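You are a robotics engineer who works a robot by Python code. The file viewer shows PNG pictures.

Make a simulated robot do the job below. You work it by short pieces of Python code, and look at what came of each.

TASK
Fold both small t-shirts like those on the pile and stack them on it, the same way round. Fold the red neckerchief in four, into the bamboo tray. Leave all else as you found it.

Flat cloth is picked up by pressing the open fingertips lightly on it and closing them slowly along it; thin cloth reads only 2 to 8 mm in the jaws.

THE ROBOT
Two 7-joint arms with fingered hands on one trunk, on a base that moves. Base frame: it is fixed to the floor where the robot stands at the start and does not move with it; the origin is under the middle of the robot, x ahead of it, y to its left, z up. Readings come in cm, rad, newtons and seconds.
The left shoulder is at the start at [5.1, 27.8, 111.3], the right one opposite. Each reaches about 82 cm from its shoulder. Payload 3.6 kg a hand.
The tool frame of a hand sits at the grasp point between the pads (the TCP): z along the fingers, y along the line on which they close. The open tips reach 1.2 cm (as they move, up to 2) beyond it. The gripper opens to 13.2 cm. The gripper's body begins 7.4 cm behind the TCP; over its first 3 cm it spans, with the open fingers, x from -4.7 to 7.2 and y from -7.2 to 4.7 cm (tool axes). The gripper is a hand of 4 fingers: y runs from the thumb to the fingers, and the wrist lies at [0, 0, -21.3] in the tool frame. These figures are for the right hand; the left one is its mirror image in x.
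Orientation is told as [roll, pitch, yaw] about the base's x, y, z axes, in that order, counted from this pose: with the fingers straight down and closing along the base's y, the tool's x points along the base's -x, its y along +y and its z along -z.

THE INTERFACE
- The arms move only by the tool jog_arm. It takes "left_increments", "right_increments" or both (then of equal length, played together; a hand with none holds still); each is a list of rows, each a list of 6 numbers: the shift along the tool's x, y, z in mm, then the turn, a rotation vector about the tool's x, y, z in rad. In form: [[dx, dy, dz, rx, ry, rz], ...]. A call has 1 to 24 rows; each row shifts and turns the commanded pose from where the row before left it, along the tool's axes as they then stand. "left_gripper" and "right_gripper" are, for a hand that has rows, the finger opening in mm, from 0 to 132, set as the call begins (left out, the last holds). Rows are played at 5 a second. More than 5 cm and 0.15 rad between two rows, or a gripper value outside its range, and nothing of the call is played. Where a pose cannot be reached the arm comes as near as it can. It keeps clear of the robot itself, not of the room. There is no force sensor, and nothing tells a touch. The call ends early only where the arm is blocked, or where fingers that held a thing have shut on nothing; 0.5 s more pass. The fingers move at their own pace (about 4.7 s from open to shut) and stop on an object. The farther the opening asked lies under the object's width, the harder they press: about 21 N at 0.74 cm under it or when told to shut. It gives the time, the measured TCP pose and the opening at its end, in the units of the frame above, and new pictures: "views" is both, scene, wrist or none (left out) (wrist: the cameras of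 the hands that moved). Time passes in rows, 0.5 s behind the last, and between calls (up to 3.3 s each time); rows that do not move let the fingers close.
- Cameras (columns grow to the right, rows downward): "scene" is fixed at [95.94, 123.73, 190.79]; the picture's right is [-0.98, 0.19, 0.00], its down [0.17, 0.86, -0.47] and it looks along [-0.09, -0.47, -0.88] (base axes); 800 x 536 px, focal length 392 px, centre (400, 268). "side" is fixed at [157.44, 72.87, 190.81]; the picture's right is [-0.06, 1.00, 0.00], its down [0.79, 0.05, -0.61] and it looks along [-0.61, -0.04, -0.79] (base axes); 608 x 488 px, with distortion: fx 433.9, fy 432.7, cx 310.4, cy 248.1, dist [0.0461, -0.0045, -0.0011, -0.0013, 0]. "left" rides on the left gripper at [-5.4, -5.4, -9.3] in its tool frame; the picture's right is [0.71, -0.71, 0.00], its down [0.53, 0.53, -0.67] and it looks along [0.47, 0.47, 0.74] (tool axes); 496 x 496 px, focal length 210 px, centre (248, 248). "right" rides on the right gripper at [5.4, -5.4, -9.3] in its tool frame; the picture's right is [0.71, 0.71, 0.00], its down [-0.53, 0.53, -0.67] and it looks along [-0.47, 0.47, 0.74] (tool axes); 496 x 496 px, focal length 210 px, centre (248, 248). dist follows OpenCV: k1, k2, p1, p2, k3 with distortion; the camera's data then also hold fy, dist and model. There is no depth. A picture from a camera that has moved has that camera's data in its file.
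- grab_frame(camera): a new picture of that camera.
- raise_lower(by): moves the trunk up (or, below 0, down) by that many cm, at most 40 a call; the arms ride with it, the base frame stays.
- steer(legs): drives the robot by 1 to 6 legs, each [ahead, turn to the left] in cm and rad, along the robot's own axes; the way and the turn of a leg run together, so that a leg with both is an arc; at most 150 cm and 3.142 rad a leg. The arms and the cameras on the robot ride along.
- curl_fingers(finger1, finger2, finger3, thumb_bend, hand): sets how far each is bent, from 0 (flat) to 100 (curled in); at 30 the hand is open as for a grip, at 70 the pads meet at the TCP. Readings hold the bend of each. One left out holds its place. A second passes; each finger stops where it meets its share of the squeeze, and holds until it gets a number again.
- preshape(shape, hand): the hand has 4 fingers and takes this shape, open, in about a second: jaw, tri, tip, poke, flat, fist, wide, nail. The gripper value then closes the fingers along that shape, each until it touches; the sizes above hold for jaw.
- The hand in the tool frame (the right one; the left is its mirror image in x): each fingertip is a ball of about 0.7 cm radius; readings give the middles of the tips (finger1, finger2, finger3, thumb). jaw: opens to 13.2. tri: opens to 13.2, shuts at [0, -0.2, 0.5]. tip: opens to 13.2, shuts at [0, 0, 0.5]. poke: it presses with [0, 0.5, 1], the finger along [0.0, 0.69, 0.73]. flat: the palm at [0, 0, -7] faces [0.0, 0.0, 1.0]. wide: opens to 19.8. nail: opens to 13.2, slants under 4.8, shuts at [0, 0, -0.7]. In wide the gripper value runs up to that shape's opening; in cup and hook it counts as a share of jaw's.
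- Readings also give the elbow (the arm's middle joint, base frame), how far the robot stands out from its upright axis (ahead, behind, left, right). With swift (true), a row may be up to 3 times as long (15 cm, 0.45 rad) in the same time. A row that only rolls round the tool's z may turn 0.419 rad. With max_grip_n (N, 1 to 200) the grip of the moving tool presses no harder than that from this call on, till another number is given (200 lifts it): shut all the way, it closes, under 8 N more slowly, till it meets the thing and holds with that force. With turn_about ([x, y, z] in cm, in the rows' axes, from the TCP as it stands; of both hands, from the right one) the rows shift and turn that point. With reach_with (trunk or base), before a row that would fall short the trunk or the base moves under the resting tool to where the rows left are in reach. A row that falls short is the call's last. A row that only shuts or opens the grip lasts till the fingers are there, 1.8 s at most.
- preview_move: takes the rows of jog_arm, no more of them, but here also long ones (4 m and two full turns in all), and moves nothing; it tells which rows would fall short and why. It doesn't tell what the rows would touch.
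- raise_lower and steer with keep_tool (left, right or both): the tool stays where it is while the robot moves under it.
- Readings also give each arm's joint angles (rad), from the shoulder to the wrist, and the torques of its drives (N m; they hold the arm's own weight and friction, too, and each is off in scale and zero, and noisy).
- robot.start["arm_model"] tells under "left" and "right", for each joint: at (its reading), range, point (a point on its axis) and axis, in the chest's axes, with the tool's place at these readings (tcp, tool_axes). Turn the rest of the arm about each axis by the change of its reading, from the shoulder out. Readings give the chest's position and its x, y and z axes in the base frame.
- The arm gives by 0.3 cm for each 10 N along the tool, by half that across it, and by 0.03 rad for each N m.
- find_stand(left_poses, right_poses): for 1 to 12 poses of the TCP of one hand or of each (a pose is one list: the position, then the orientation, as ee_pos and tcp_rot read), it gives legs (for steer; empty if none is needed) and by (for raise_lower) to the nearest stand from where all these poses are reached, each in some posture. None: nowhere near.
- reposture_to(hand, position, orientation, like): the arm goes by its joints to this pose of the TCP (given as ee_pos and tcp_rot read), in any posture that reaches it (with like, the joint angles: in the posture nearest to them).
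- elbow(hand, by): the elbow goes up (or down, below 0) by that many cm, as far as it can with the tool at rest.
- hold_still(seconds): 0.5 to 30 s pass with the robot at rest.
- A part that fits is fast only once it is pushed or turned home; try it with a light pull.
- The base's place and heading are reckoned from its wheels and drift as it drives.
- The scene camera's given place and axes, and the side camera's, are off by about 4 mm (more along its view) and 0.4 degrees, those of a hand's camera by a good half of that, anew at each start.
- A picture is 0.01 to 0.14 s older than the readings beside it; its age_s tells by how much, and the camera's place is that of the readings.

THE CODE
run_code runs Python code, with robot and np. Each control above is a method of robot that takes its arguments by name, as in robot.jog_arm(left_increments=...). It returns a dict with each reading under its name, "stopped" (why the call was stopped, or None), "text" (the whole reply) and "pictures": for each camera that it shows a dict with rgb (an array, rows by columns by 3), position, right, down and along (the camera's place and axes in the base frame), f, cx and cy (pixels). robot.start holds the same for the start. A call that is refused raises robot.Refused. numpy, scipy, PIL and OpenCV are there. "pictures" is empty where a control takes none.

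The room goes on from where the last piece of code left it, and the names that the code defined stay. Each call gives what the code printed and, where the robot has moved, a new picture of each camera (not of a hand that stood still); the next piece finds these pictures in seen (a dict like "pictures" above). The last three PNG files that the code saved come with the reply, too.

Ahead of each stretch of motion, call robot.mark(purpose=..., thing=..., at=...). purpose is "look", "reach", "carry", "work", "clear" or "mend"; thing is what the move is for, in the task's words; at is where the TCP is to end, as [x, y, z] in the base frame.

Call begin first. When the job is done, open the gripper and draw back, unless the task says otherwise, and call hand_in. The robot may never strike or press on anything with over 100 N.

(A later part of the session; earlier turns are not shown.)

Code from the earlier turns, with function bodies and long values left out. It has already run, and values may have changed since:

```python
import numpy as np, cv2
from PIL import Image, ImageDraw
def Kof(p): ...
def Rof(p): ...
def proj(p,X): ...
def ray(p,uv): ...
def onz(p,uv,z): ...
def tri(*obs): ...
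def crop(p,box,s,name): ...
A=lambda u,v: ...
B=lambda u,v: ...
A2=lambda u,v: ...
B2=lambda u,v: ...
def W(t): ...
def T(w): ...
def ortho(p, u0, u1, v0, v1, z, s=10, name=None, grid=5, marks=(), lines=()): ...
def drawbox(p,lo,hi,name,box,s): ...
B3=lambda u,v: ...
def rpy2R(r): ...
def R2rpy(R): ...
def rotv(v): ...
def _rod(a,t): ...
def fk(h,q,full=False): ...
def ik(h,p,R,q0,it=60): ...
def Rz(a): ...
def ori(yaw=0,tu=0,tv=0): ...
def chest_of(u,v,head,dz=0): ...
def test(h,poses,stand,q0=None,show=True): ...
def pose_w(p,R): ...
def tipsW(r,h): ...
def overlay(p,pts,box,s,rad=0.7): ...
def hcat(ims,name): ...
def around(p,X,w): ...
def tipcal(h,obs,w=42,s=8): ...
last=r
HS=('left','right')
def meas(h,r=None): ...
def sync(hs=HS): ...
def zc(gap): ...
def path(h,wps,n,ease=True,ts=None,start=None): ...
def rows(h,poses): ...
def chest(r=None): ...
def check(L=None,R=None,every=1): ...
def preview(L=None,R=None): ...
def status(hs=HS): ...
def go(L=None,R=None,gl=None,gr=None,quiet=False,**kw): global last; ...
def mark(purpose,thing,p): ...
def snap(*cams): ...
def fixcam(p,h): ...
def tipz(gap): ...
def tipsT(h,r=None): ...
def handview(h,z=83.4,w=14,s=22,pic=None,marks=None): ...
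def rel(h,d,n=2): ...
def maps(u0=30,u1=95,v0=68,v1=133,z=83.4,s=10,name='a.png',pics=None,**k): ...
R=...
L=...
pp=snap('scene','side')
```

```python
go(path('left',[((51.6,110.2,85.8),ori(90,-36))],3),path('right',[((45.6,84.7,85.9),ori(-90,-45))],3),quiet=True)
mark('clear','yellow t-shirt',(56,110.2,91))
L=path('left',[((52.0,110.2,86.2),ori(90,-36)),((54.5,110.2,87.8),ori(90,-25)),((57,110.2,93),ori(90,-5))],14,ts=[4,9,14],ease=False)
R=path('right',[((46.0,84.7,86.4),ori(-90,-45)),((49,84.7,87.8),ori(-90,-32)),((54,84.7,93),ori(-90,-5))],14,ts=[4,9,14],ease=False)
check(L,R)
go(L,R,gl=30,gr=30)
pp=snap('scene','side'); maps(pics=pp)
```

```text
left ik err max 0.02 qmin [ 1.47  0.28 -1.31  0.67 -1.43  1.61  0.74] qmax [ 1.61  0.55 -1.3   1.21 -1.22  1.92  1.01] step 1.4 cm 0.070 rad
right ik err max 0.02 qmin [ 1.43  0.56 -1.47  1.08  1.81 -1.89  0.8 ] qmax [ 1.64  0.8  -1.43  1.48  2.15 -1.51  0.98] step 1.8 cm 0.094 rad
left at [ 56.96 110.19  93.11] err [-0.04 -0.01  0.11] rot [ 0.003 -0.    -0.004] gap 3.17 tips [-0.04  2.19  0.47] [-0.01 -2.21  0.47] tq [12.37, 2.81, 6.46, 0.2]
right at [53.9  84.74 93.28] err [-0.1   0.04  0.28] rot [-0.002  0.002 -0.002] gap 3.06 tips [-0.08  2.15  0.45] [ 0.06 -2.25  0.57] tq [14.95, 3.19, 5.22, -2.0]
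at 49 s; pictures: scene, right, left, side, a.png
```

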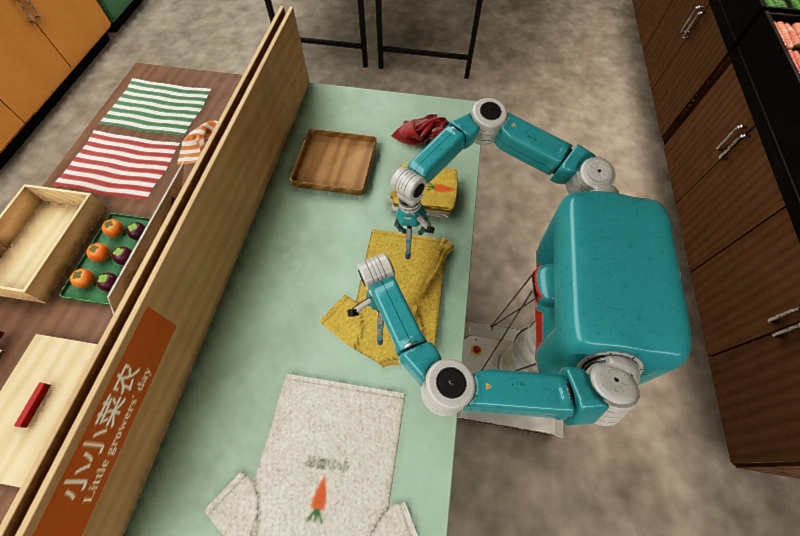

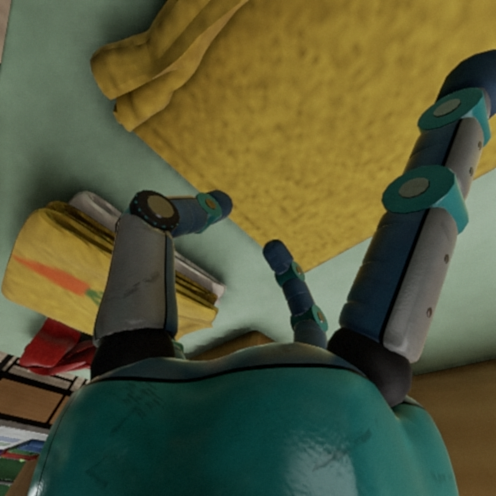

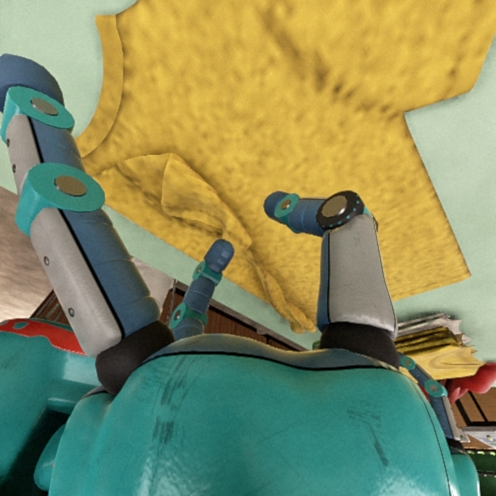

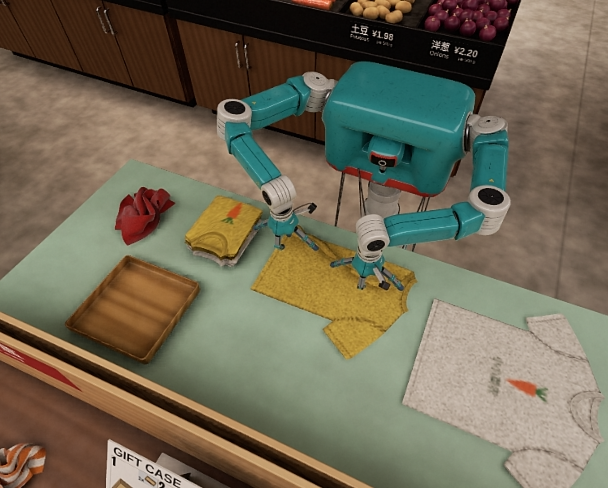

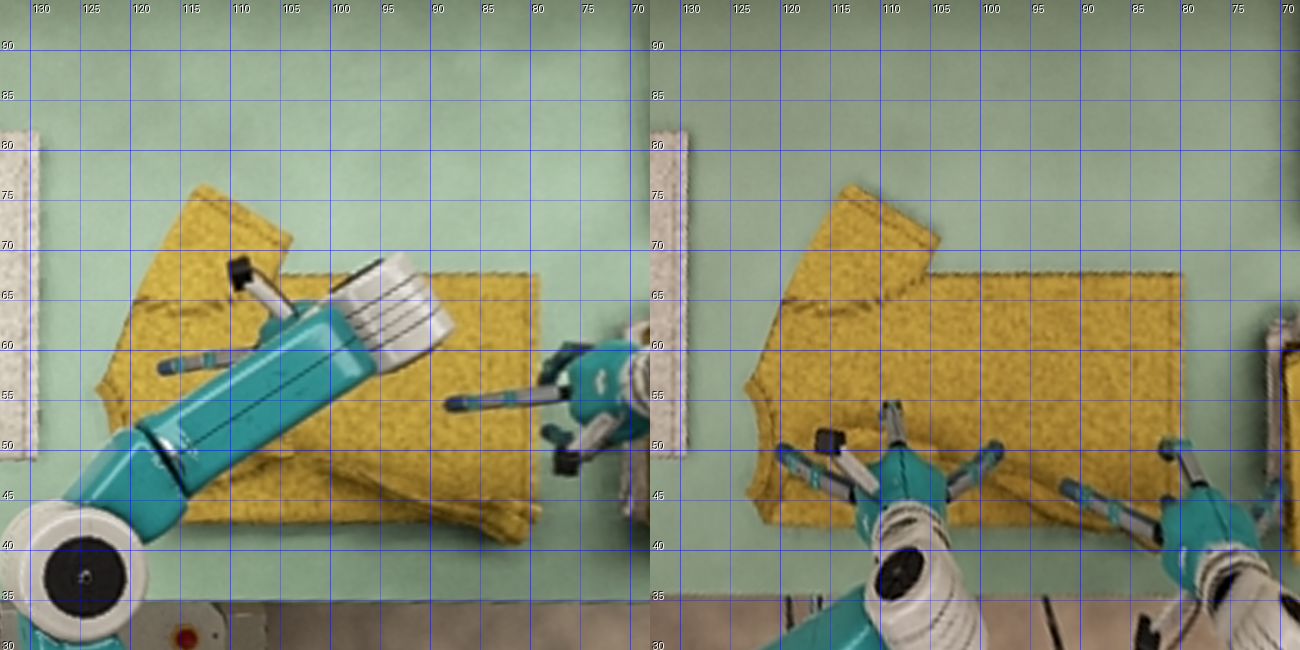

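```python
crop(seen['right'],(60,0,300,170),5,'a.png')
crop(seen['left'],(70,110,340,350),4.5,'b.png')
hcat([ortho(fixcam(seen['left'],'left'),35,65,95,128,84.0,20),ortho(fixcam(seen['right'],'right'),35,65,73,103,84.0,20)],'c.png')
```

```text
at 49 s; pictures: a.png, b.png, c.png
```

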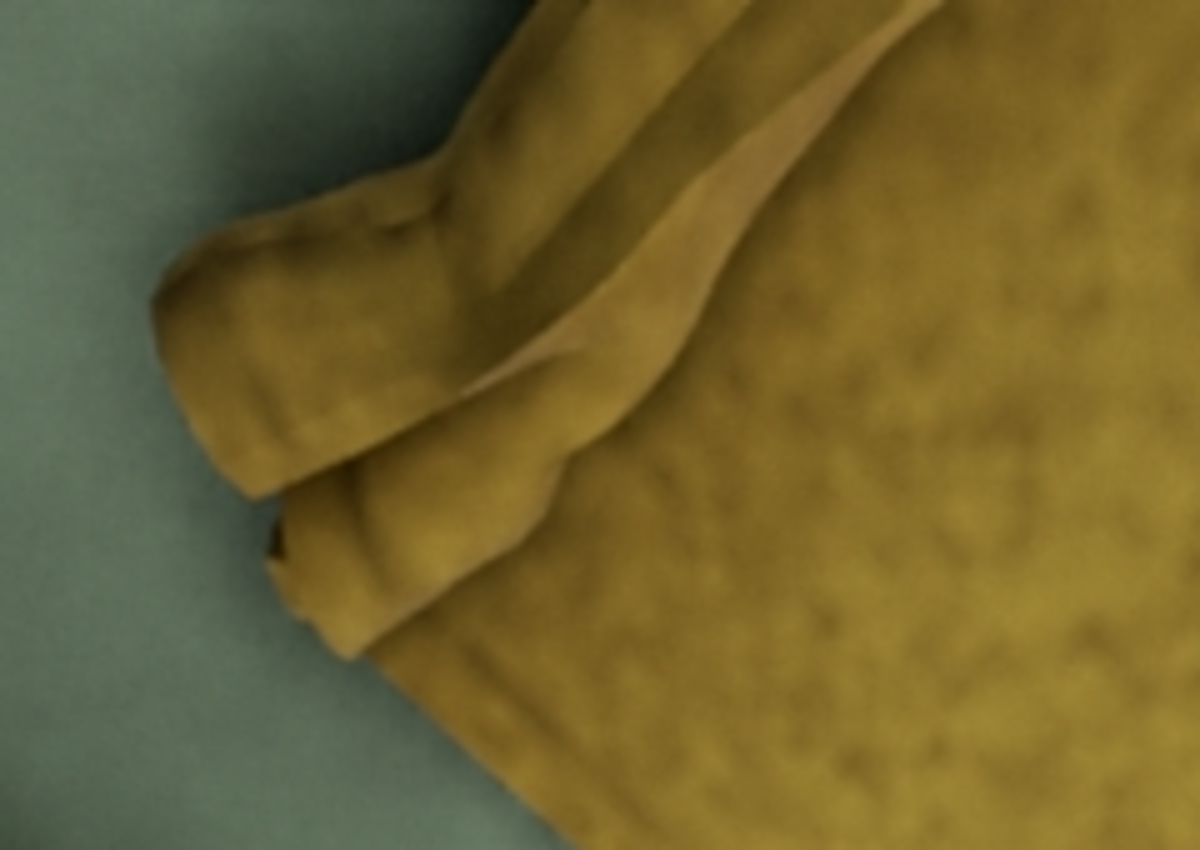

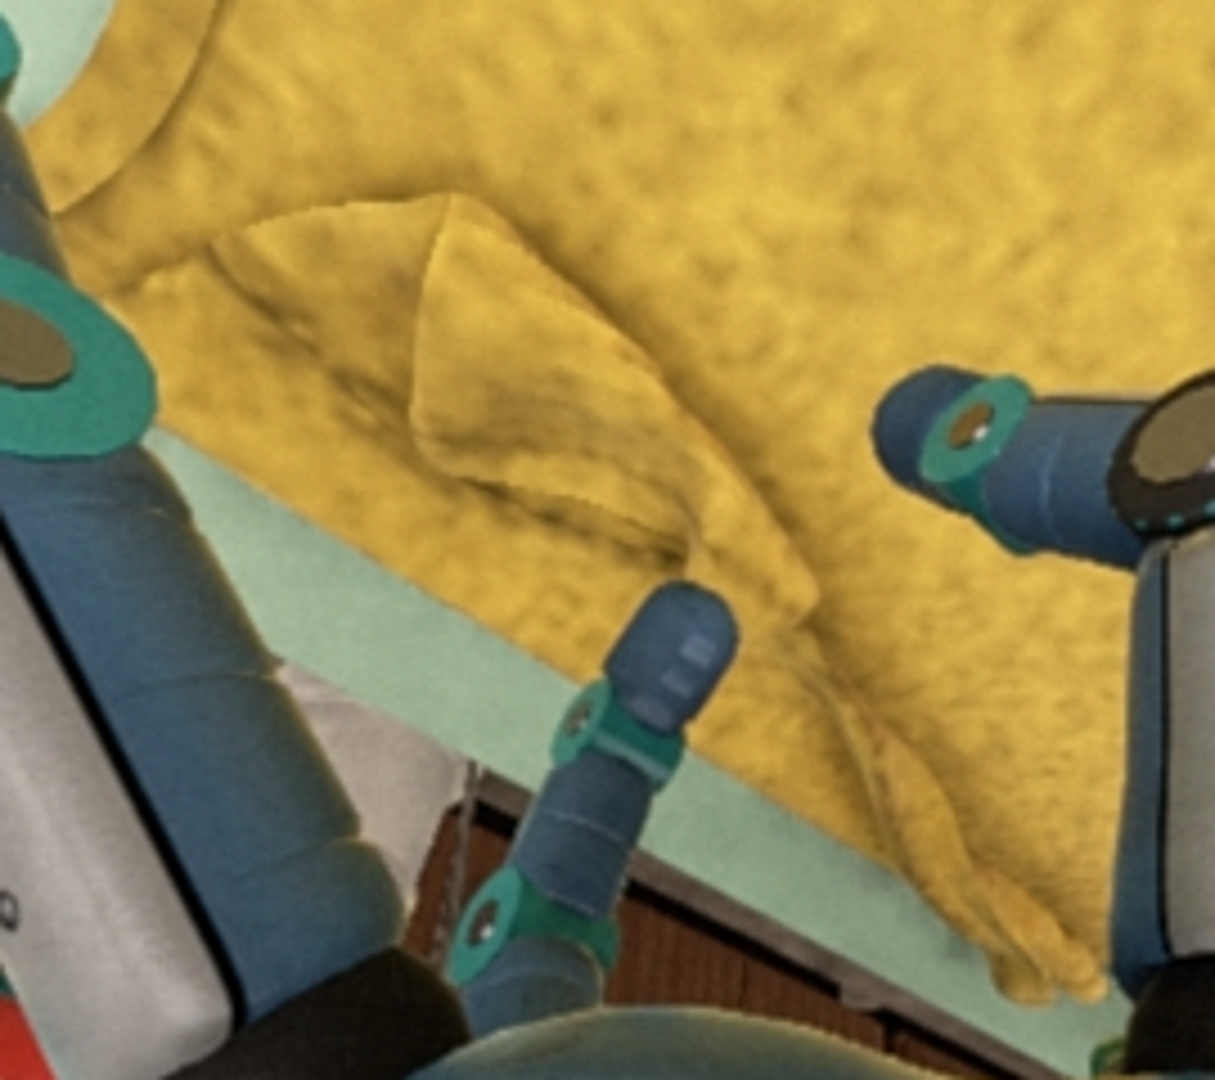

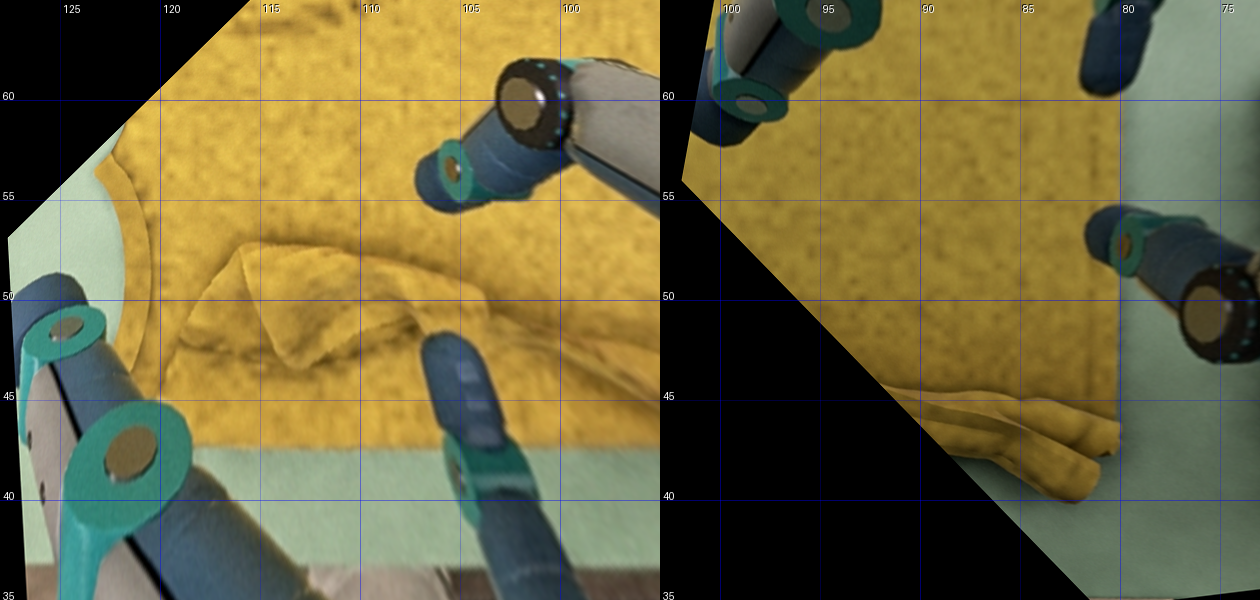

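```python
prevL,prevR=fixcam(seen['left'],'left'),fixcam(seen['right'],'right')
L=path('left',[((51,112,90.5),ori(25)),((48.3,112.8,87),ori(0))],15)
R=path('right',[((44.5,83.6,90.5),ori(-42)),((41.0,83.2,87),ori(-25))],15)
check(L,R)
mark('mend','yellow t-shirt',(48.3,112.8,84.6))
go(L,R,gl=17,gr=17)
```

```text
left ik err max 0.02 qmin [ 1.45  0.56 -1.32  1.24 -1.61  1.48 -0.22] qmax [ 1.61  0.75 -1.29  1.8  -1.44  1.62  0.96] step 1.0 cm 0.134 rad
right ik err max 0.02 qmin [ 1.49  0.81 -1.45  1.51  1.55 -1.51  0.3 ] qmax [ 1.64  1.01 -1.41  2.15  1.8  -1.36  0.95] step 1.2 cm 0.098 rad
left at [ 48.18 112.75  87.06] err [-0.12 -0.05  0.06] rot [0.004 0.003 0.004] gap 1.62 tips [0.02 1.52 0.51] [ 0.01 -1.49  0.54] tq [9.93, 2.41, 6.38, 0.49]
right at [40.82 83.13 87.22] err [-0.18 -0.07  0.22] rot [ 0.     0.    -0.003] gap 1.8 tips [0.03 1.55 0.51] [-0.02 -1.5   0.47] tq [11.57, 3.24, 5.54, -1.05]
at 53 s; pictures: scene, right, left, side
```

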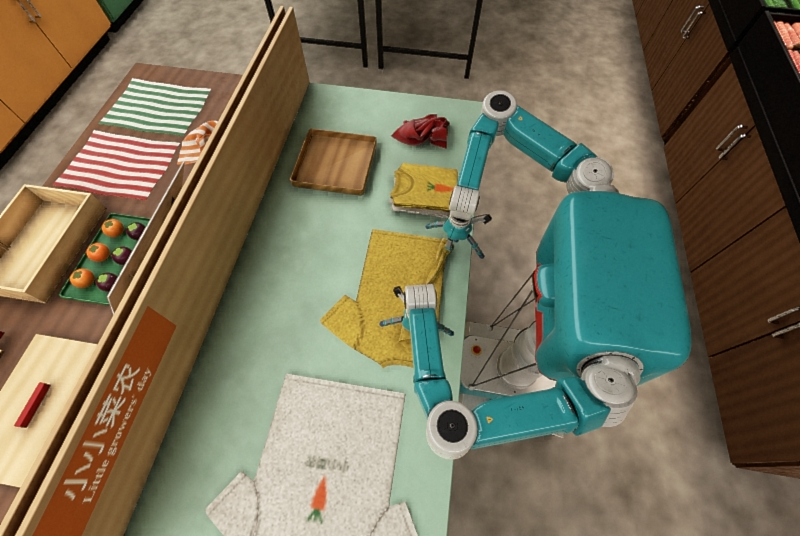

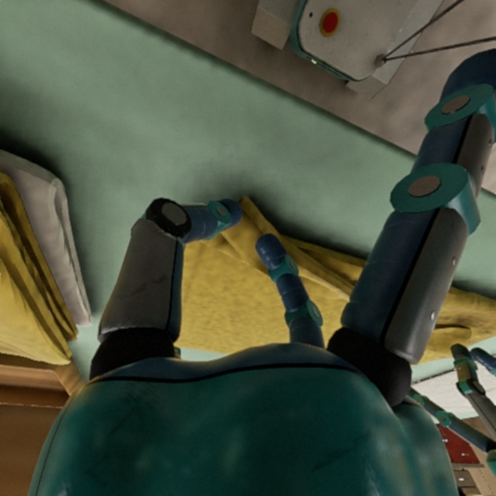

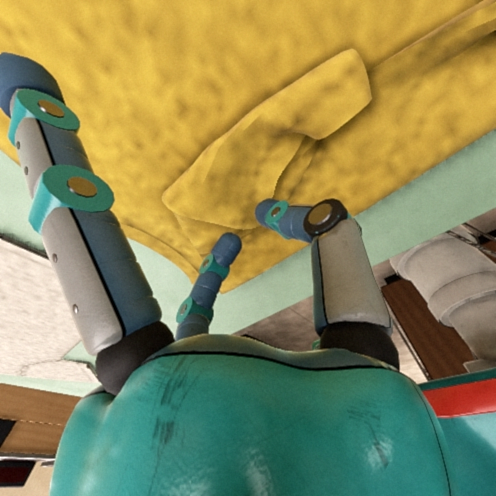

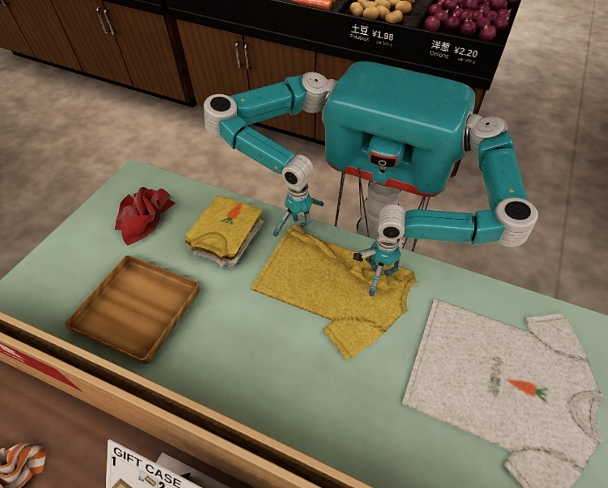

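```python
cL,cR=fixcam(seen['left'],'left'),fixcam(seen['right'],'right')
def triT(*o):
    X,r_=tri(*o); return T(X).round(2),r_
print('sleeve tip',triT((prevL,(70+425/4.5,110+455/4.5)),(cL,(252,229))))
print('sleeve bend',triT((prevL,(70+455/4.5,110+193/4.5)),(cL,(162,199))))
print('cuff low',triT((prevL,(70+818/4.5,110+600/4.5)),(cL,(354,48))))
print('hem corner',triT((prevR,(90.4,60)),(cR,(245,196))))
hcat([handview('left',z=83.9,w=10,s=30),handview('right',z=83.9,w=10,s=30)],'a.png')
hcat([Image.fromarray(seen[h]['rgb']).crop((150,130,330,310)).resize((720,720),Image.BICUBIC) for h in HS],'b.png')
```

```text
sleeve tip (array([ 46.99, 113.46,  84.38]), [0.02, 0.02])
sleeve bend (array([ 52.68, 116.05,  84.1 ]), [0.03, 0.03])
cuff low (array([ 50.71, 104.14,  84.55]), [0.04, 0.04])
hem corner (array([39.91, 82.49, 84.33]), [0.1, 0.1])
at 53 s; pictures: a.png, b.png
```

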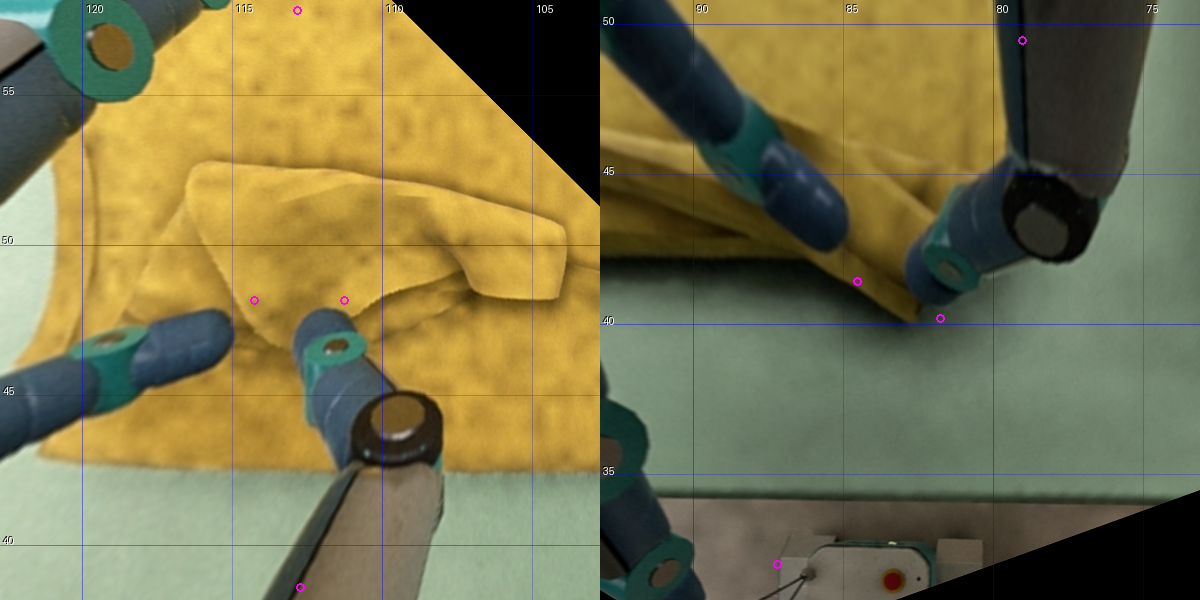

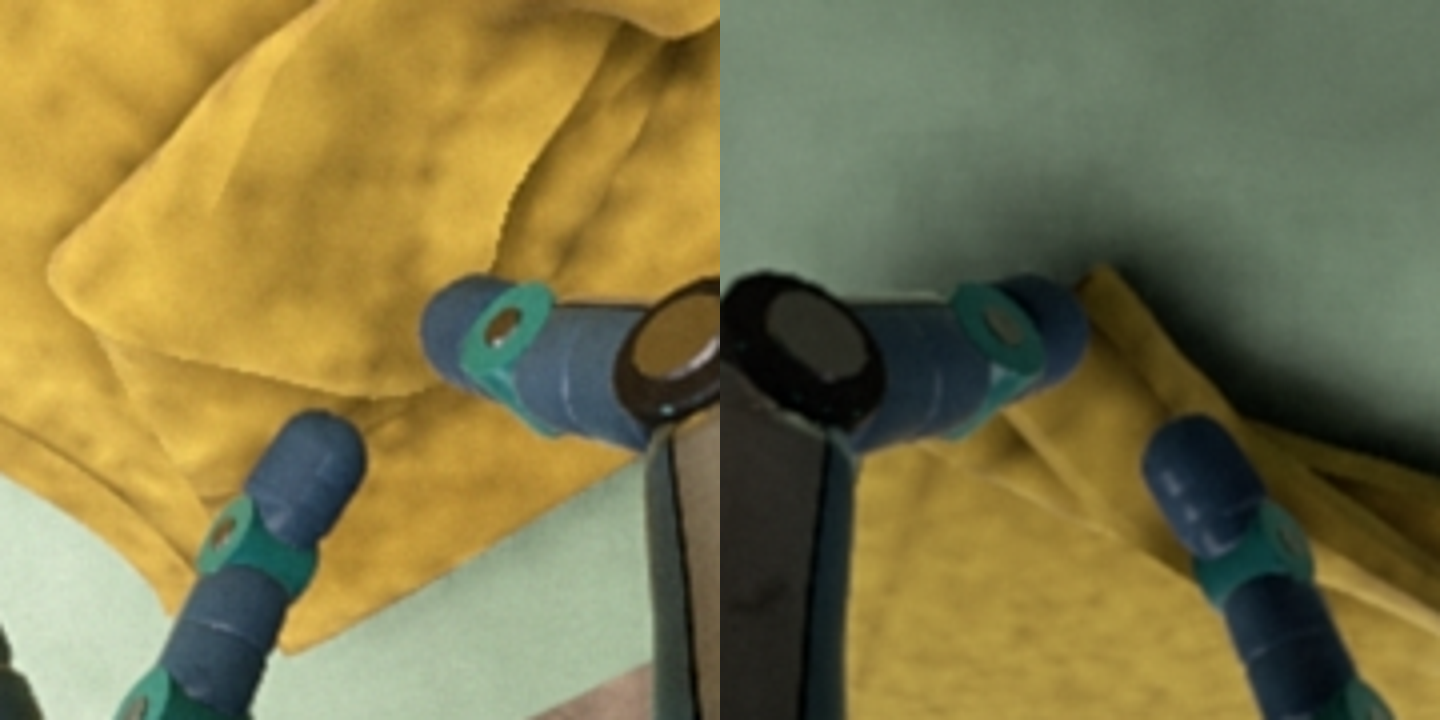

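```python
go(path('left',[((48.4,112.9,85.0),ori(0))],4),path('right',[((41.1,83.3,84.1),ori(-25))],4),quiet=True)
go(rel('left',(0,0,-.03),5),rel('right',(0,0,-.05),5),gl=0,gr=0)
go(rel('left',(0.5,0,2.2),4),rel('right',(0.5,-.1,2.8),4))
for h in HS: print(last[h+'_fingertips'],last[h+'_bend'])
```

```text
left at [ 48.23 112.86  85.1 ] err [-0.17 -0.04  0.13] rot [0.002 0.002 0.006] gap 0.0 tips [0.07 0.26 0.91] [-0.06 -0.22  0.54] tq [10.37, 2.5, 6.3, 0.51]
right at [40.96 83.29 84.54] err [-0.14 -0.01  0.49] rot [-0.001 -0.002 -0.005] gap 0.0 tips [-0.02  0.36  0.83] [0.   0.01 0.56] tq [10.65, 2.47, 3.92, -0.53]
left at [ 48.79 112.89  87.29] err [-0.11 -0.01  0.12] rot [0.002 0.002 0.006] gap 0.0 tips [0.02 0.66 0.82] [ 0.1  -0.38  0.5 ] tq [10.64, 2.81, 6.88, 0.86]
right at [41.46 83.21 87.13] err [-0.14  0.01  0.28] rot [-0.002  0.001 -0.005] gap 0.0 tips [-0.06  0.56  0.9 ] [ 0.01 -0.42  0.62] tq [12.46, 3.05, 4.99, -1.06]
[[-8.8, 0.06, -0.27], [0.02, 0.66, 0.82], [8.8, -0.04, -0.31], [0.1, -0.38, 0.5]] [15.0, 68.0, 15.0, 70.0]
[[8.1, 0.02, 0.07], [-0.06, 0.56, 0.9], [-8.06, -0.02, 0.13], [0.01, -0.42, 0.62]] [21.0, 68.0, 21.0, 70.0]
at 62 s; pictures: scene, right, left, side
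```

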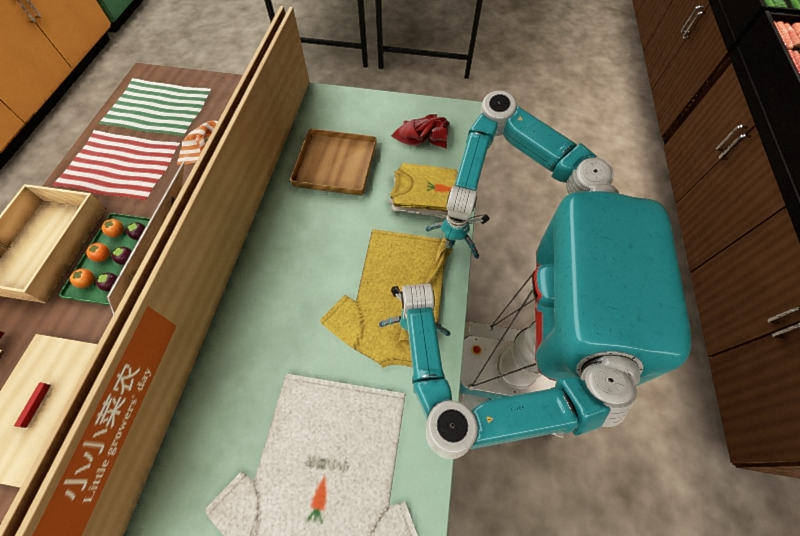

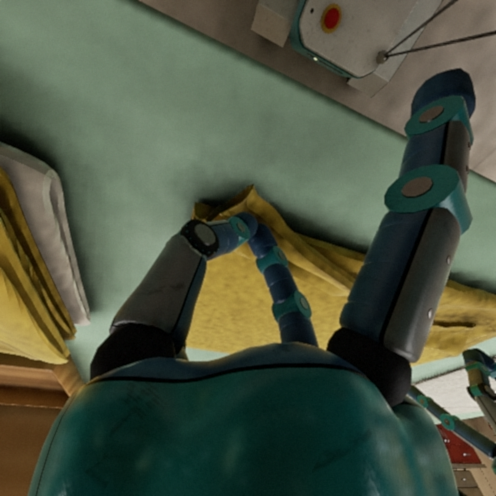

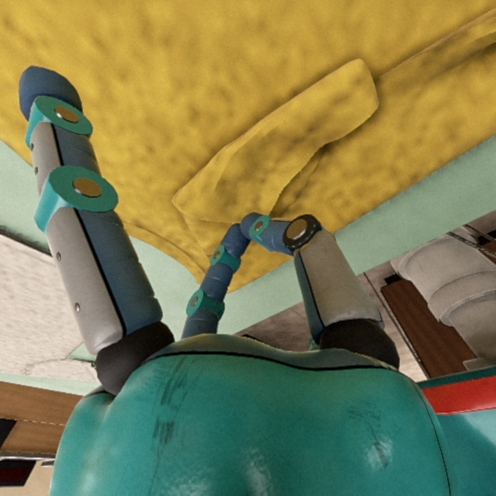

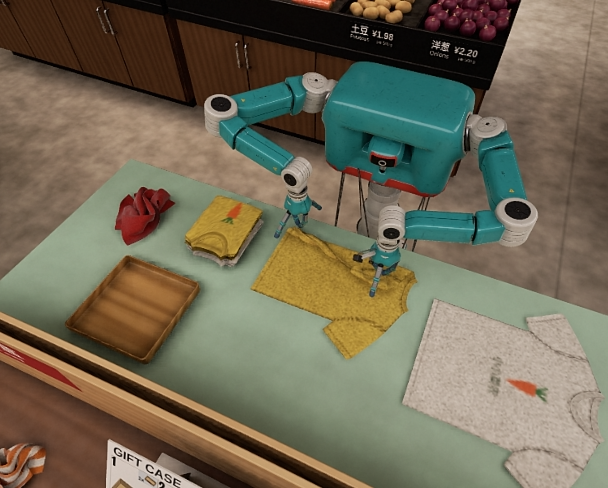

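```python
def pinchview(pics=None,name='b.png',box=(150,130,330,310),hs=HS,size=720):
    pics=pics or seen
    hcat([Image.fromarray(pics[h]['rgb']).crop(box).resize((size,size),Image.BICUBIC) for h in hs],name)
pinchview()
c2=fixcam(seen['left'],'left')
hcat([ortho(cL,40,60,102,122,84.2,30),ortho(c2,40,60,102,122,84.2,30)],'a.png')
```

```text
at 62 s; pictures: b.png, a.png
```

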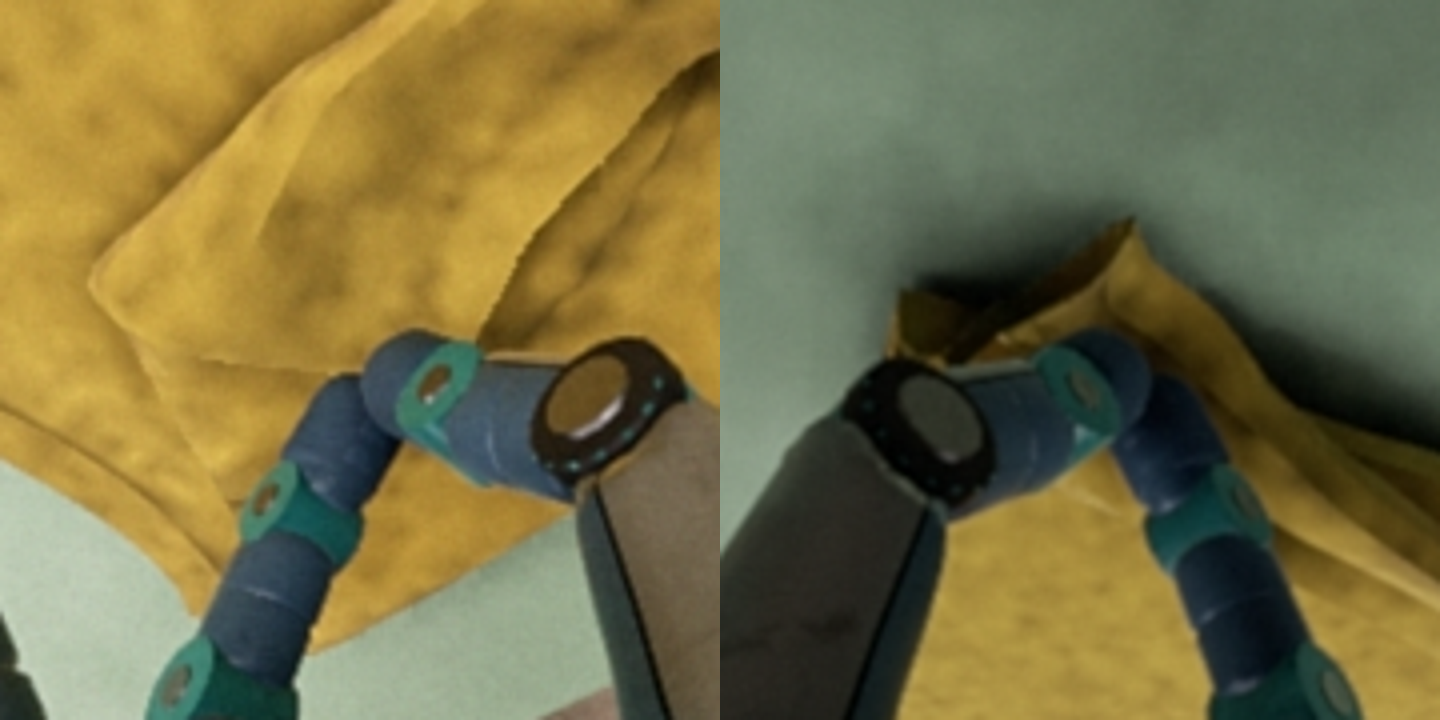

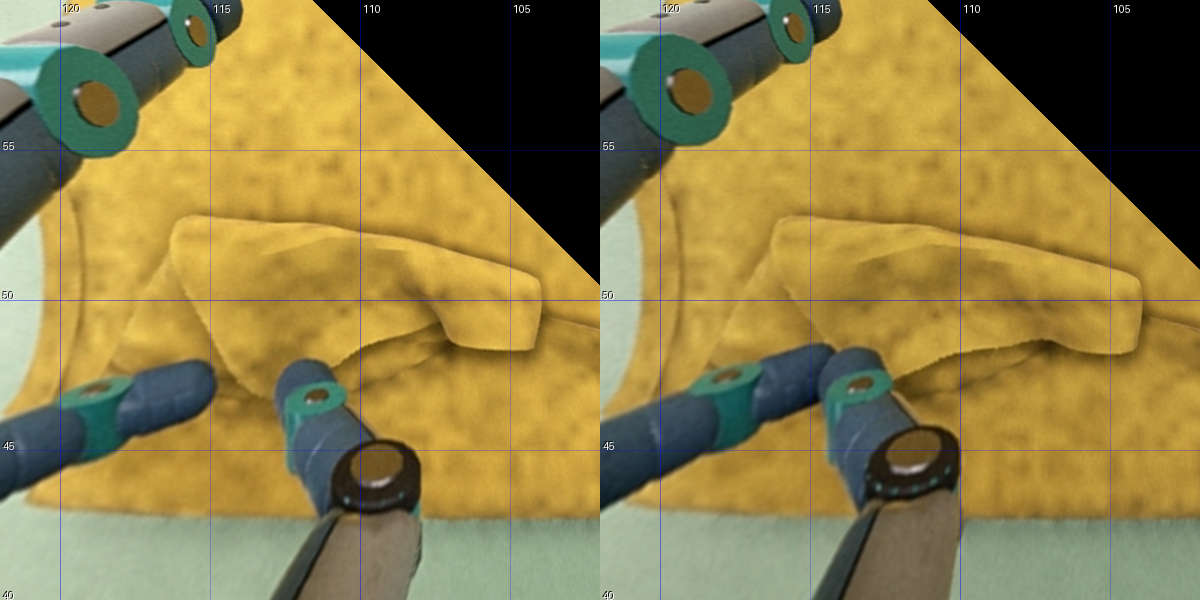

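```python
L=path('left',[((52.5,112.9,88.6),ori(0,-3)),((56,112.9,87.5),ori(0,-6)),((57.6,112.9,85.6),ori(0,-6))],12)
R=path('right',[((44.5,82.5,88.4),ori(-15,-3)),((47.4,81.8,87.3),ori(-5,-6)),((48.7,81.6,85.6),ori(0,-6))],12)
check(L,R); mark('mend','yellow t-shirt',(57.6,112.9,85.6))
go(L,R)
```

```text
left ik err max 0.02 qmin [ 1.46  0.56 -1.32  1.2  -1.59  1.5  -0.63] qmax [ 1.49  0.74 -1.3   1.75 -1.5   1.56 -0.26] step 1.1 cm 0.015 rad
right ik err max 0.02 qmin [ 1.47  0.91 -1.45  1.74  1.57 -1.43 -0.49] qmax [ 1.52  1.   -1.43  2.11  1.7  -1.36  0.23] step 0.9 cm 0.049 rad
left at [ 57.44 112.88  85.7 ] err [-0.16 -0.02  0.1 ] rot [-0.002  0.    -0.001] gap 0.0 tips [-0.07  0.54  0.58] [ 0.   -0.35  0.24] tq [12.12, 2.72, 6.15, 0.2]
right at [48.56 81.56 85.83] err [-0.14 -0.04  0.23] rot [-0.002 -0.004  0.004] gap 0.0 tips [0.03 0.56 0.61] [ 0.   -0.41  0.37] tq [13.22, 4.59, 5.01, -0.62]
at 65 s; pictures: scene, right, left, side
```

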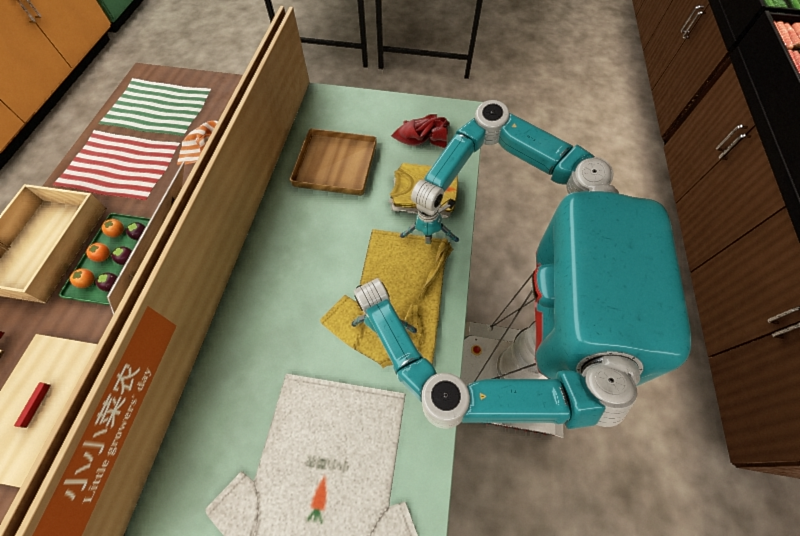

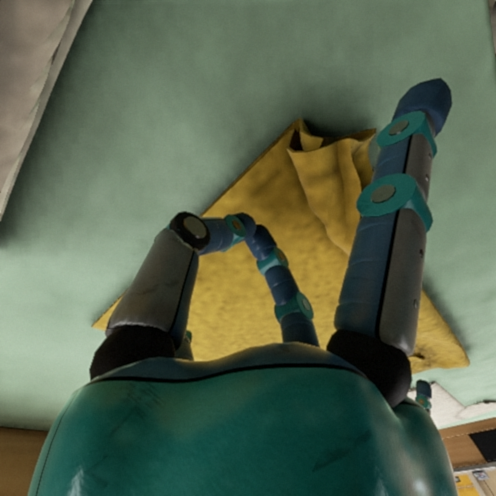

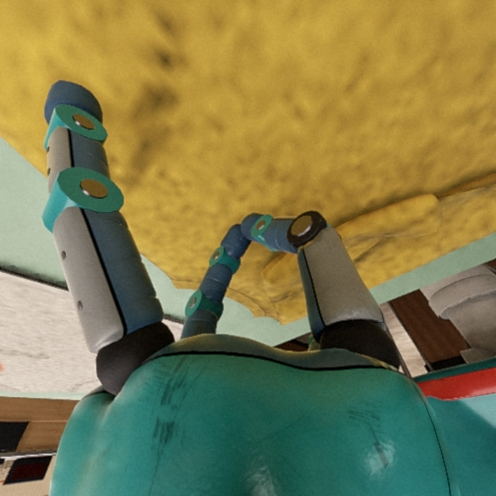

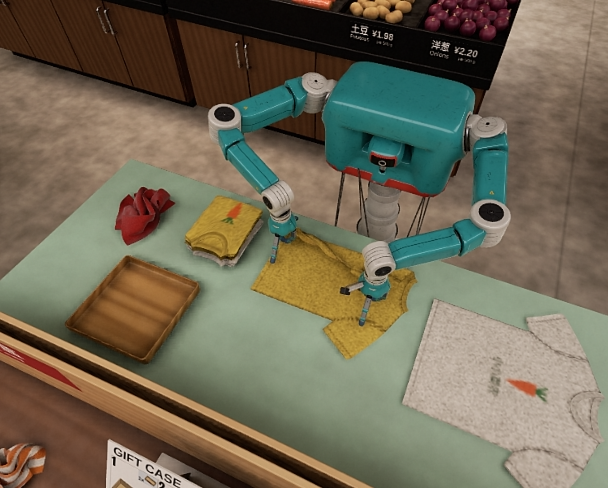

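```python
crop(seen['right'],(250,90,420,270),6,'a.png')
cR2=fixcam(seen['right'],'right')
hcat([ortho(cR2,35,55,75,95,84.0,30),ortho(seen['scene'],35,55,75,95,84.0,30)],'b.png')
crop(seen['side'],(270,215,370,295),10,'c.png')
```

```text
at 65 s; pictures: a.png, b.png, c.png
```

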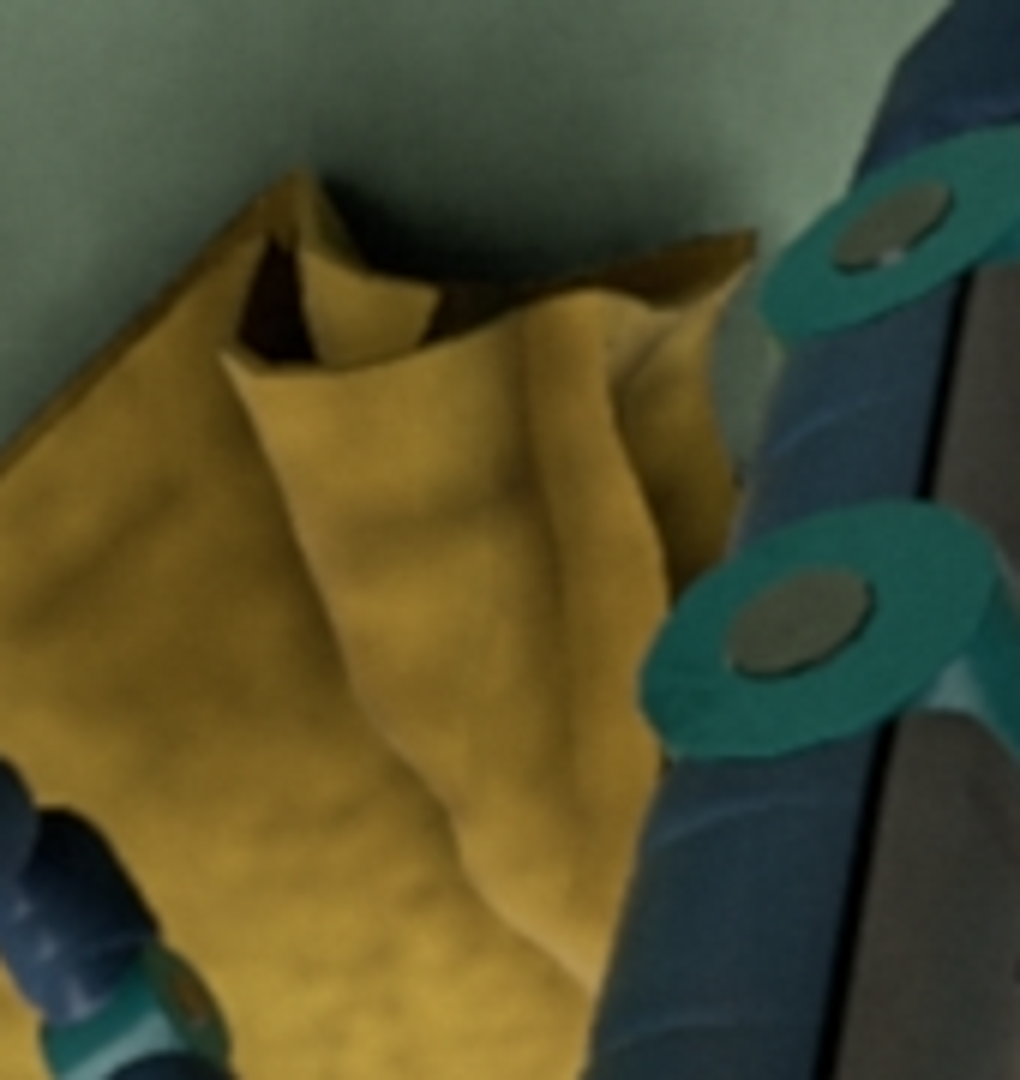

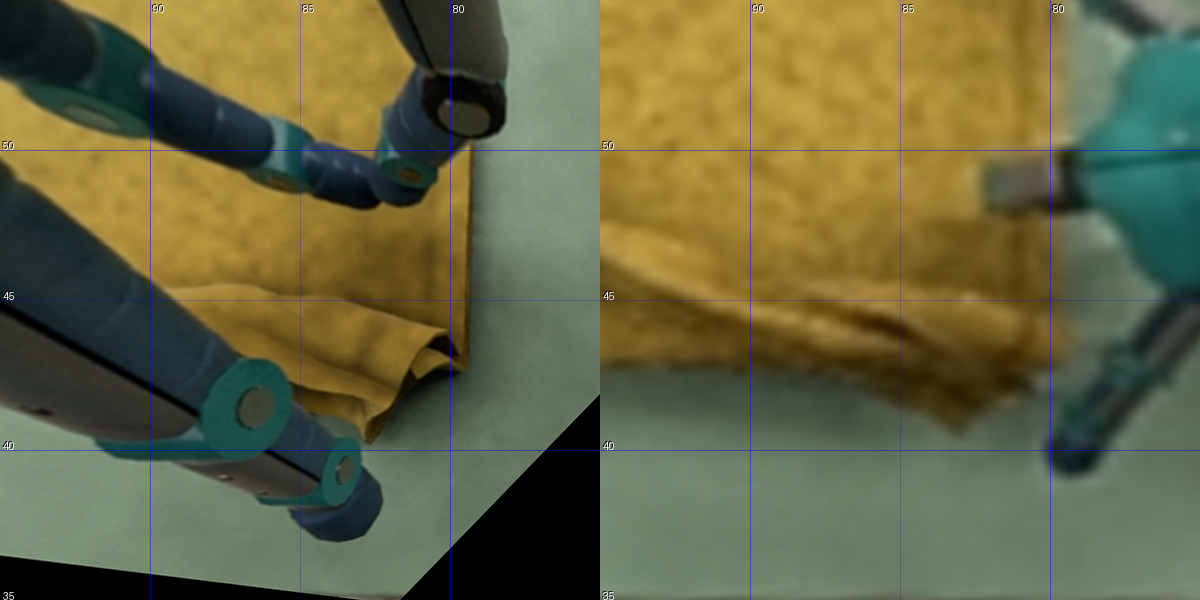

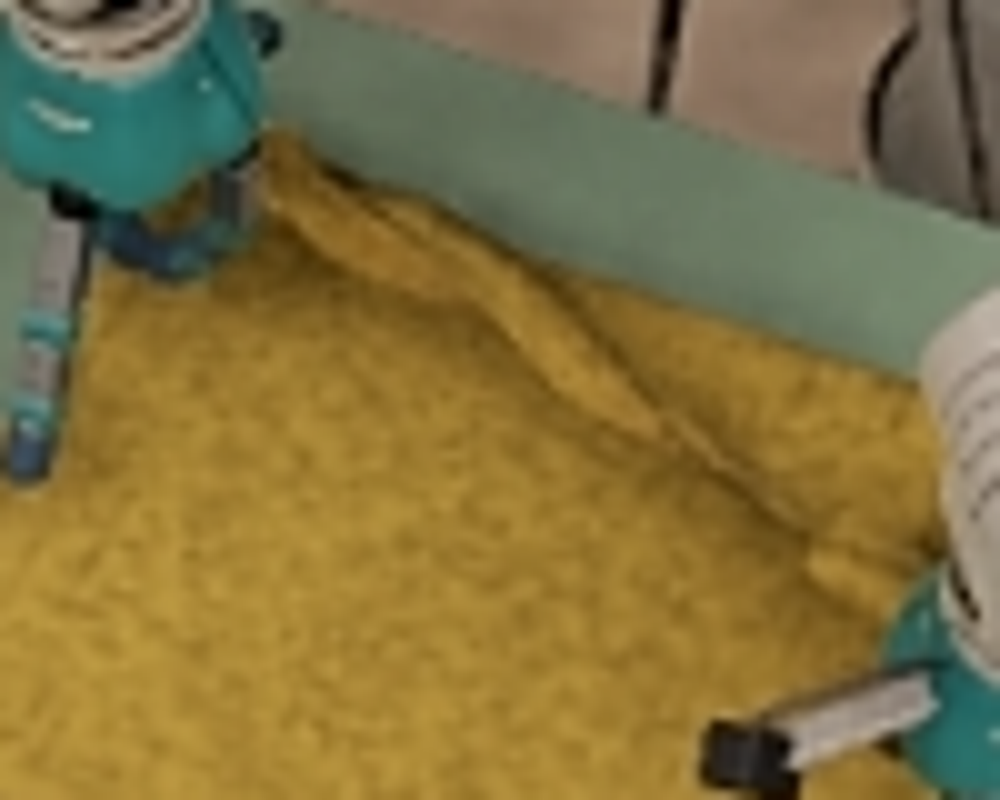

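```python
def pp_(point,R): return (np.array(point,float)-0.55*R[:,2],R)
def orz(az,yaw,tilt): return Rz(az)@ori(yaw,tilt)
nR=np.array([np.cos(np.radians(-25)),np.sin(np.radians(-25)),0])
GR=np.array([41.8,83.4,0]); GL=np.array([48.2,113.2,0])
L=path('left',[((55,113,89),ori(15,3)),((48,113.2,89.5),ori(70,25)),pp_(GL+[-1.8,0,86.6],orz(0,90,33))],18)
R=path('right',[((47,82,89),ori(-18,3)),((41.5,84,89.5),orz(-25,-70,25)),pp_(GR-2*nR+[0,0,86.2],orz(-25,-90,33))],18)
check(L,R); mark('mend','yellow t-shirt',GR+[0,0,85])
go(L,R,gl=22,gr=22)
```

```text
left ik err max 0.00 qmin [ 1.32  0.59 -1.35  1.27 -2.35  1.41 -0.55] qmax [ 1.5   0.84 -1.31  2.28 -1.53  1.64  1.8 ] step 1.1 cm 0.122 rad
right ik err max 0.00 qmin [ 1.44  0.74 -1.51  1.79  0.94 -1.84 -0.4 ] qmax [ 1.53  1.04 -1.41  2.43  1.66 -1.36  2.39] step 1.1 cm 0.151 rad
Traceback (most recent call last):
  File "code32", line 9, in <module>
    go(L,R,gl=22,gr=22)
    ~~^^^^^^^^^^^^^^^^^
Refused: row 9 steps farther than a row can; nothing moved
at 65 s; pictures: scene, side
```

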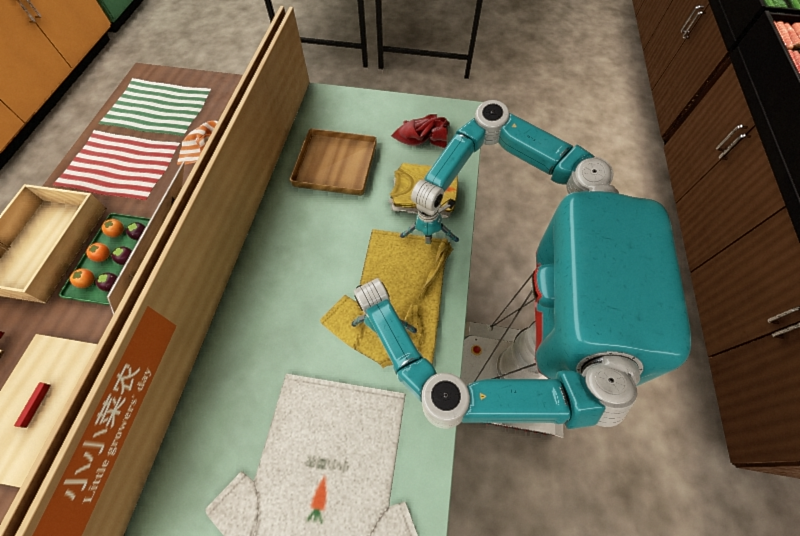

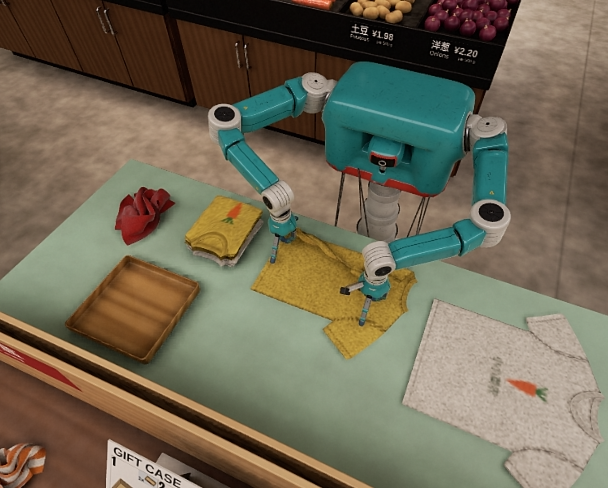

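```python
lib5=r'''
BOXES={'pile':[41.5,64.5,53.5,72.5,88.8],'tray':[72,99.5,40,67.5,87.3]}
def handpts(h,gap):
    r=gap/2+0.65; k=3.6+0.45*gap/2; sx=1 if h=='right' else -1
    P_=[(0,r,.55,.65),(0,-r,.55,.65),(0,k,-2.6,1.0),(0,-k,-2.6,1.0),(9.6,0,-.9,.7),(-9.6,0,-.9,.7),(7.7,0,.35,.7),(-7.7,0,.35,.7),(6.5,0,-3.5,1),(-6.5,0,-3.5,1),(5.6*sx,-5.6,-9.6,1.8),(0,0,-10,4.7),(0,0,-15,4),(0,0,-21.3,5.5)]
    return np.array(P_)
def clear(L=None,R=None,gap=2.0):
    allp={}
    for h,ps in (('left',L),('right',R)):
        if not ps: continue
        H=handpts(h,gap); X=np.array([p+H[:,:3]@Rm.T for p,Rm in ps]); allp[h]=(X,H[:,3])
        z=X[...,2]-H[:,3]-TZ[h]; i=np.unravel_index(z[:,2:].argmin(),z[:,2:].shape)
        s='%s tips>table %.2f  rest>table %.2f (row %d pt %d)'%(h,z[:,:2].min(),z[:,2:].min(),i[0],i[1]+2)
        for n,b in BOXES.items():
            d=np.linalg.norm(np.maximum(0,np.stack([b[0]-X[...,0],X[...,0]-b[1]]).max(0))[...,None]*[1,0,0]+np.maximum(0,np.stack([b[2]-X[...,1],X[...,1]-b[3]]).max(0))[...,None]*[0,1,0]+np.maximum(0,X[...,2]-b[4])[...,None]*[0,0,1],axis=-1)-H[:,3]
            s+=' %s %.1f'%(n,d.min())
        print(s)
    if len(allp)==2:
        (A_,ra),(B_,rb)=allp['left'],allp['right']
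        d=np.linalg.norm(A_[:,:,None]-B_[:,None],axis=-1)-ra[:,None]-rb[None]; i=np.unravel_index(d.argmin(),d.shape); print('hands apart %.1f'%d.min(),i)
'''
open('lib5.py','w').write(lib5); exec(lib5)
TZ={'left':82.8,'right':83.05}
L=path('left',[((55,113,89),ori(15,3)),((48,113.2,90),ori(72,22)),pp_(GL+[-1.8,0,86.6],orz(0,90,33))],20)
R=path('right',[((47,82,89),ori(-18,3)),((41.5,84,90),orz(-25,-72,22)),pp_(GR-2*nR+[0,0,86.2],orz(-25,-90,33))],20)
check(L,R); clear(L,R)
```

```text
left ik err max 0.00 qmin [ 1.34  0.58 -1.37  1.26 -2.34  1.43 -0.55] qmax [ 1.5   0.83 -1.3   2.29 -1.53  1.63  1.81] step 1.0 cm 0.111 rad
right ik err max 0.00 qmin [ 1.46  0.74 -1.54  1.78  0.95 -1.82 -0.41] qmax [ 1.54  1.04 -1.41  2.43  1.66 -1.36  2.41] step 1.0 cm 0.138 rad
left tips>table 2.22  rest>table 1.74 (row 0 pt 7) pile 30.4 tray 39.9
right tips>table 1.60  rest>table 1.58 (row 0 pt 7) pile 3.1 tray 18.8
hands apart 9.0 (np.int64(17), np.int64(4), np.int64(4))
at 65 s; pictures: none, as the robot has not moved
```

```python
go(L,R,gl=22,gr=22)
pinchview()
hcat([handview('left',z=84.3,w=10,s=30),handview('right',z=84.3,w=10,s=30)],'a.png')
for h in HS: print(tipsT(h).round(2))
```

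```text
left at [ 45.93 113.19  87.07] err [-0.17 -0.01  0.01] rot [-0.    -0.    -0.001] gap 2.12 tips [0.04 1.83 0.61] [ 0.   -1.72  0.58] tq [9.25, 2.6, 5.95, 1.09]
right at [39.52 84.34 86.85] err [-0.2  -0.03  0.19] rot [-0.001 -0.002 -0.   ] gap 2.27 tips [0.01 1.82 0.61] [-0.04 -1.87  0.49] tq [12.13, 2.67, 4.14, 0.15]
[[ 45.45 122.75  87.99]
 [ 44.72 113.15  85.56]
 [ 45.32 103.57  87.93]
 [ 47.68 113.19  87.52]]
[[43.09 92.84 87.33]
 [41.21 83.56 87.33]
 [35.1  75.9  87.52]
 [38.33 84.85 85.42]]
at 70 s; pictures: scene, right, left, side, b.png, a.png
```

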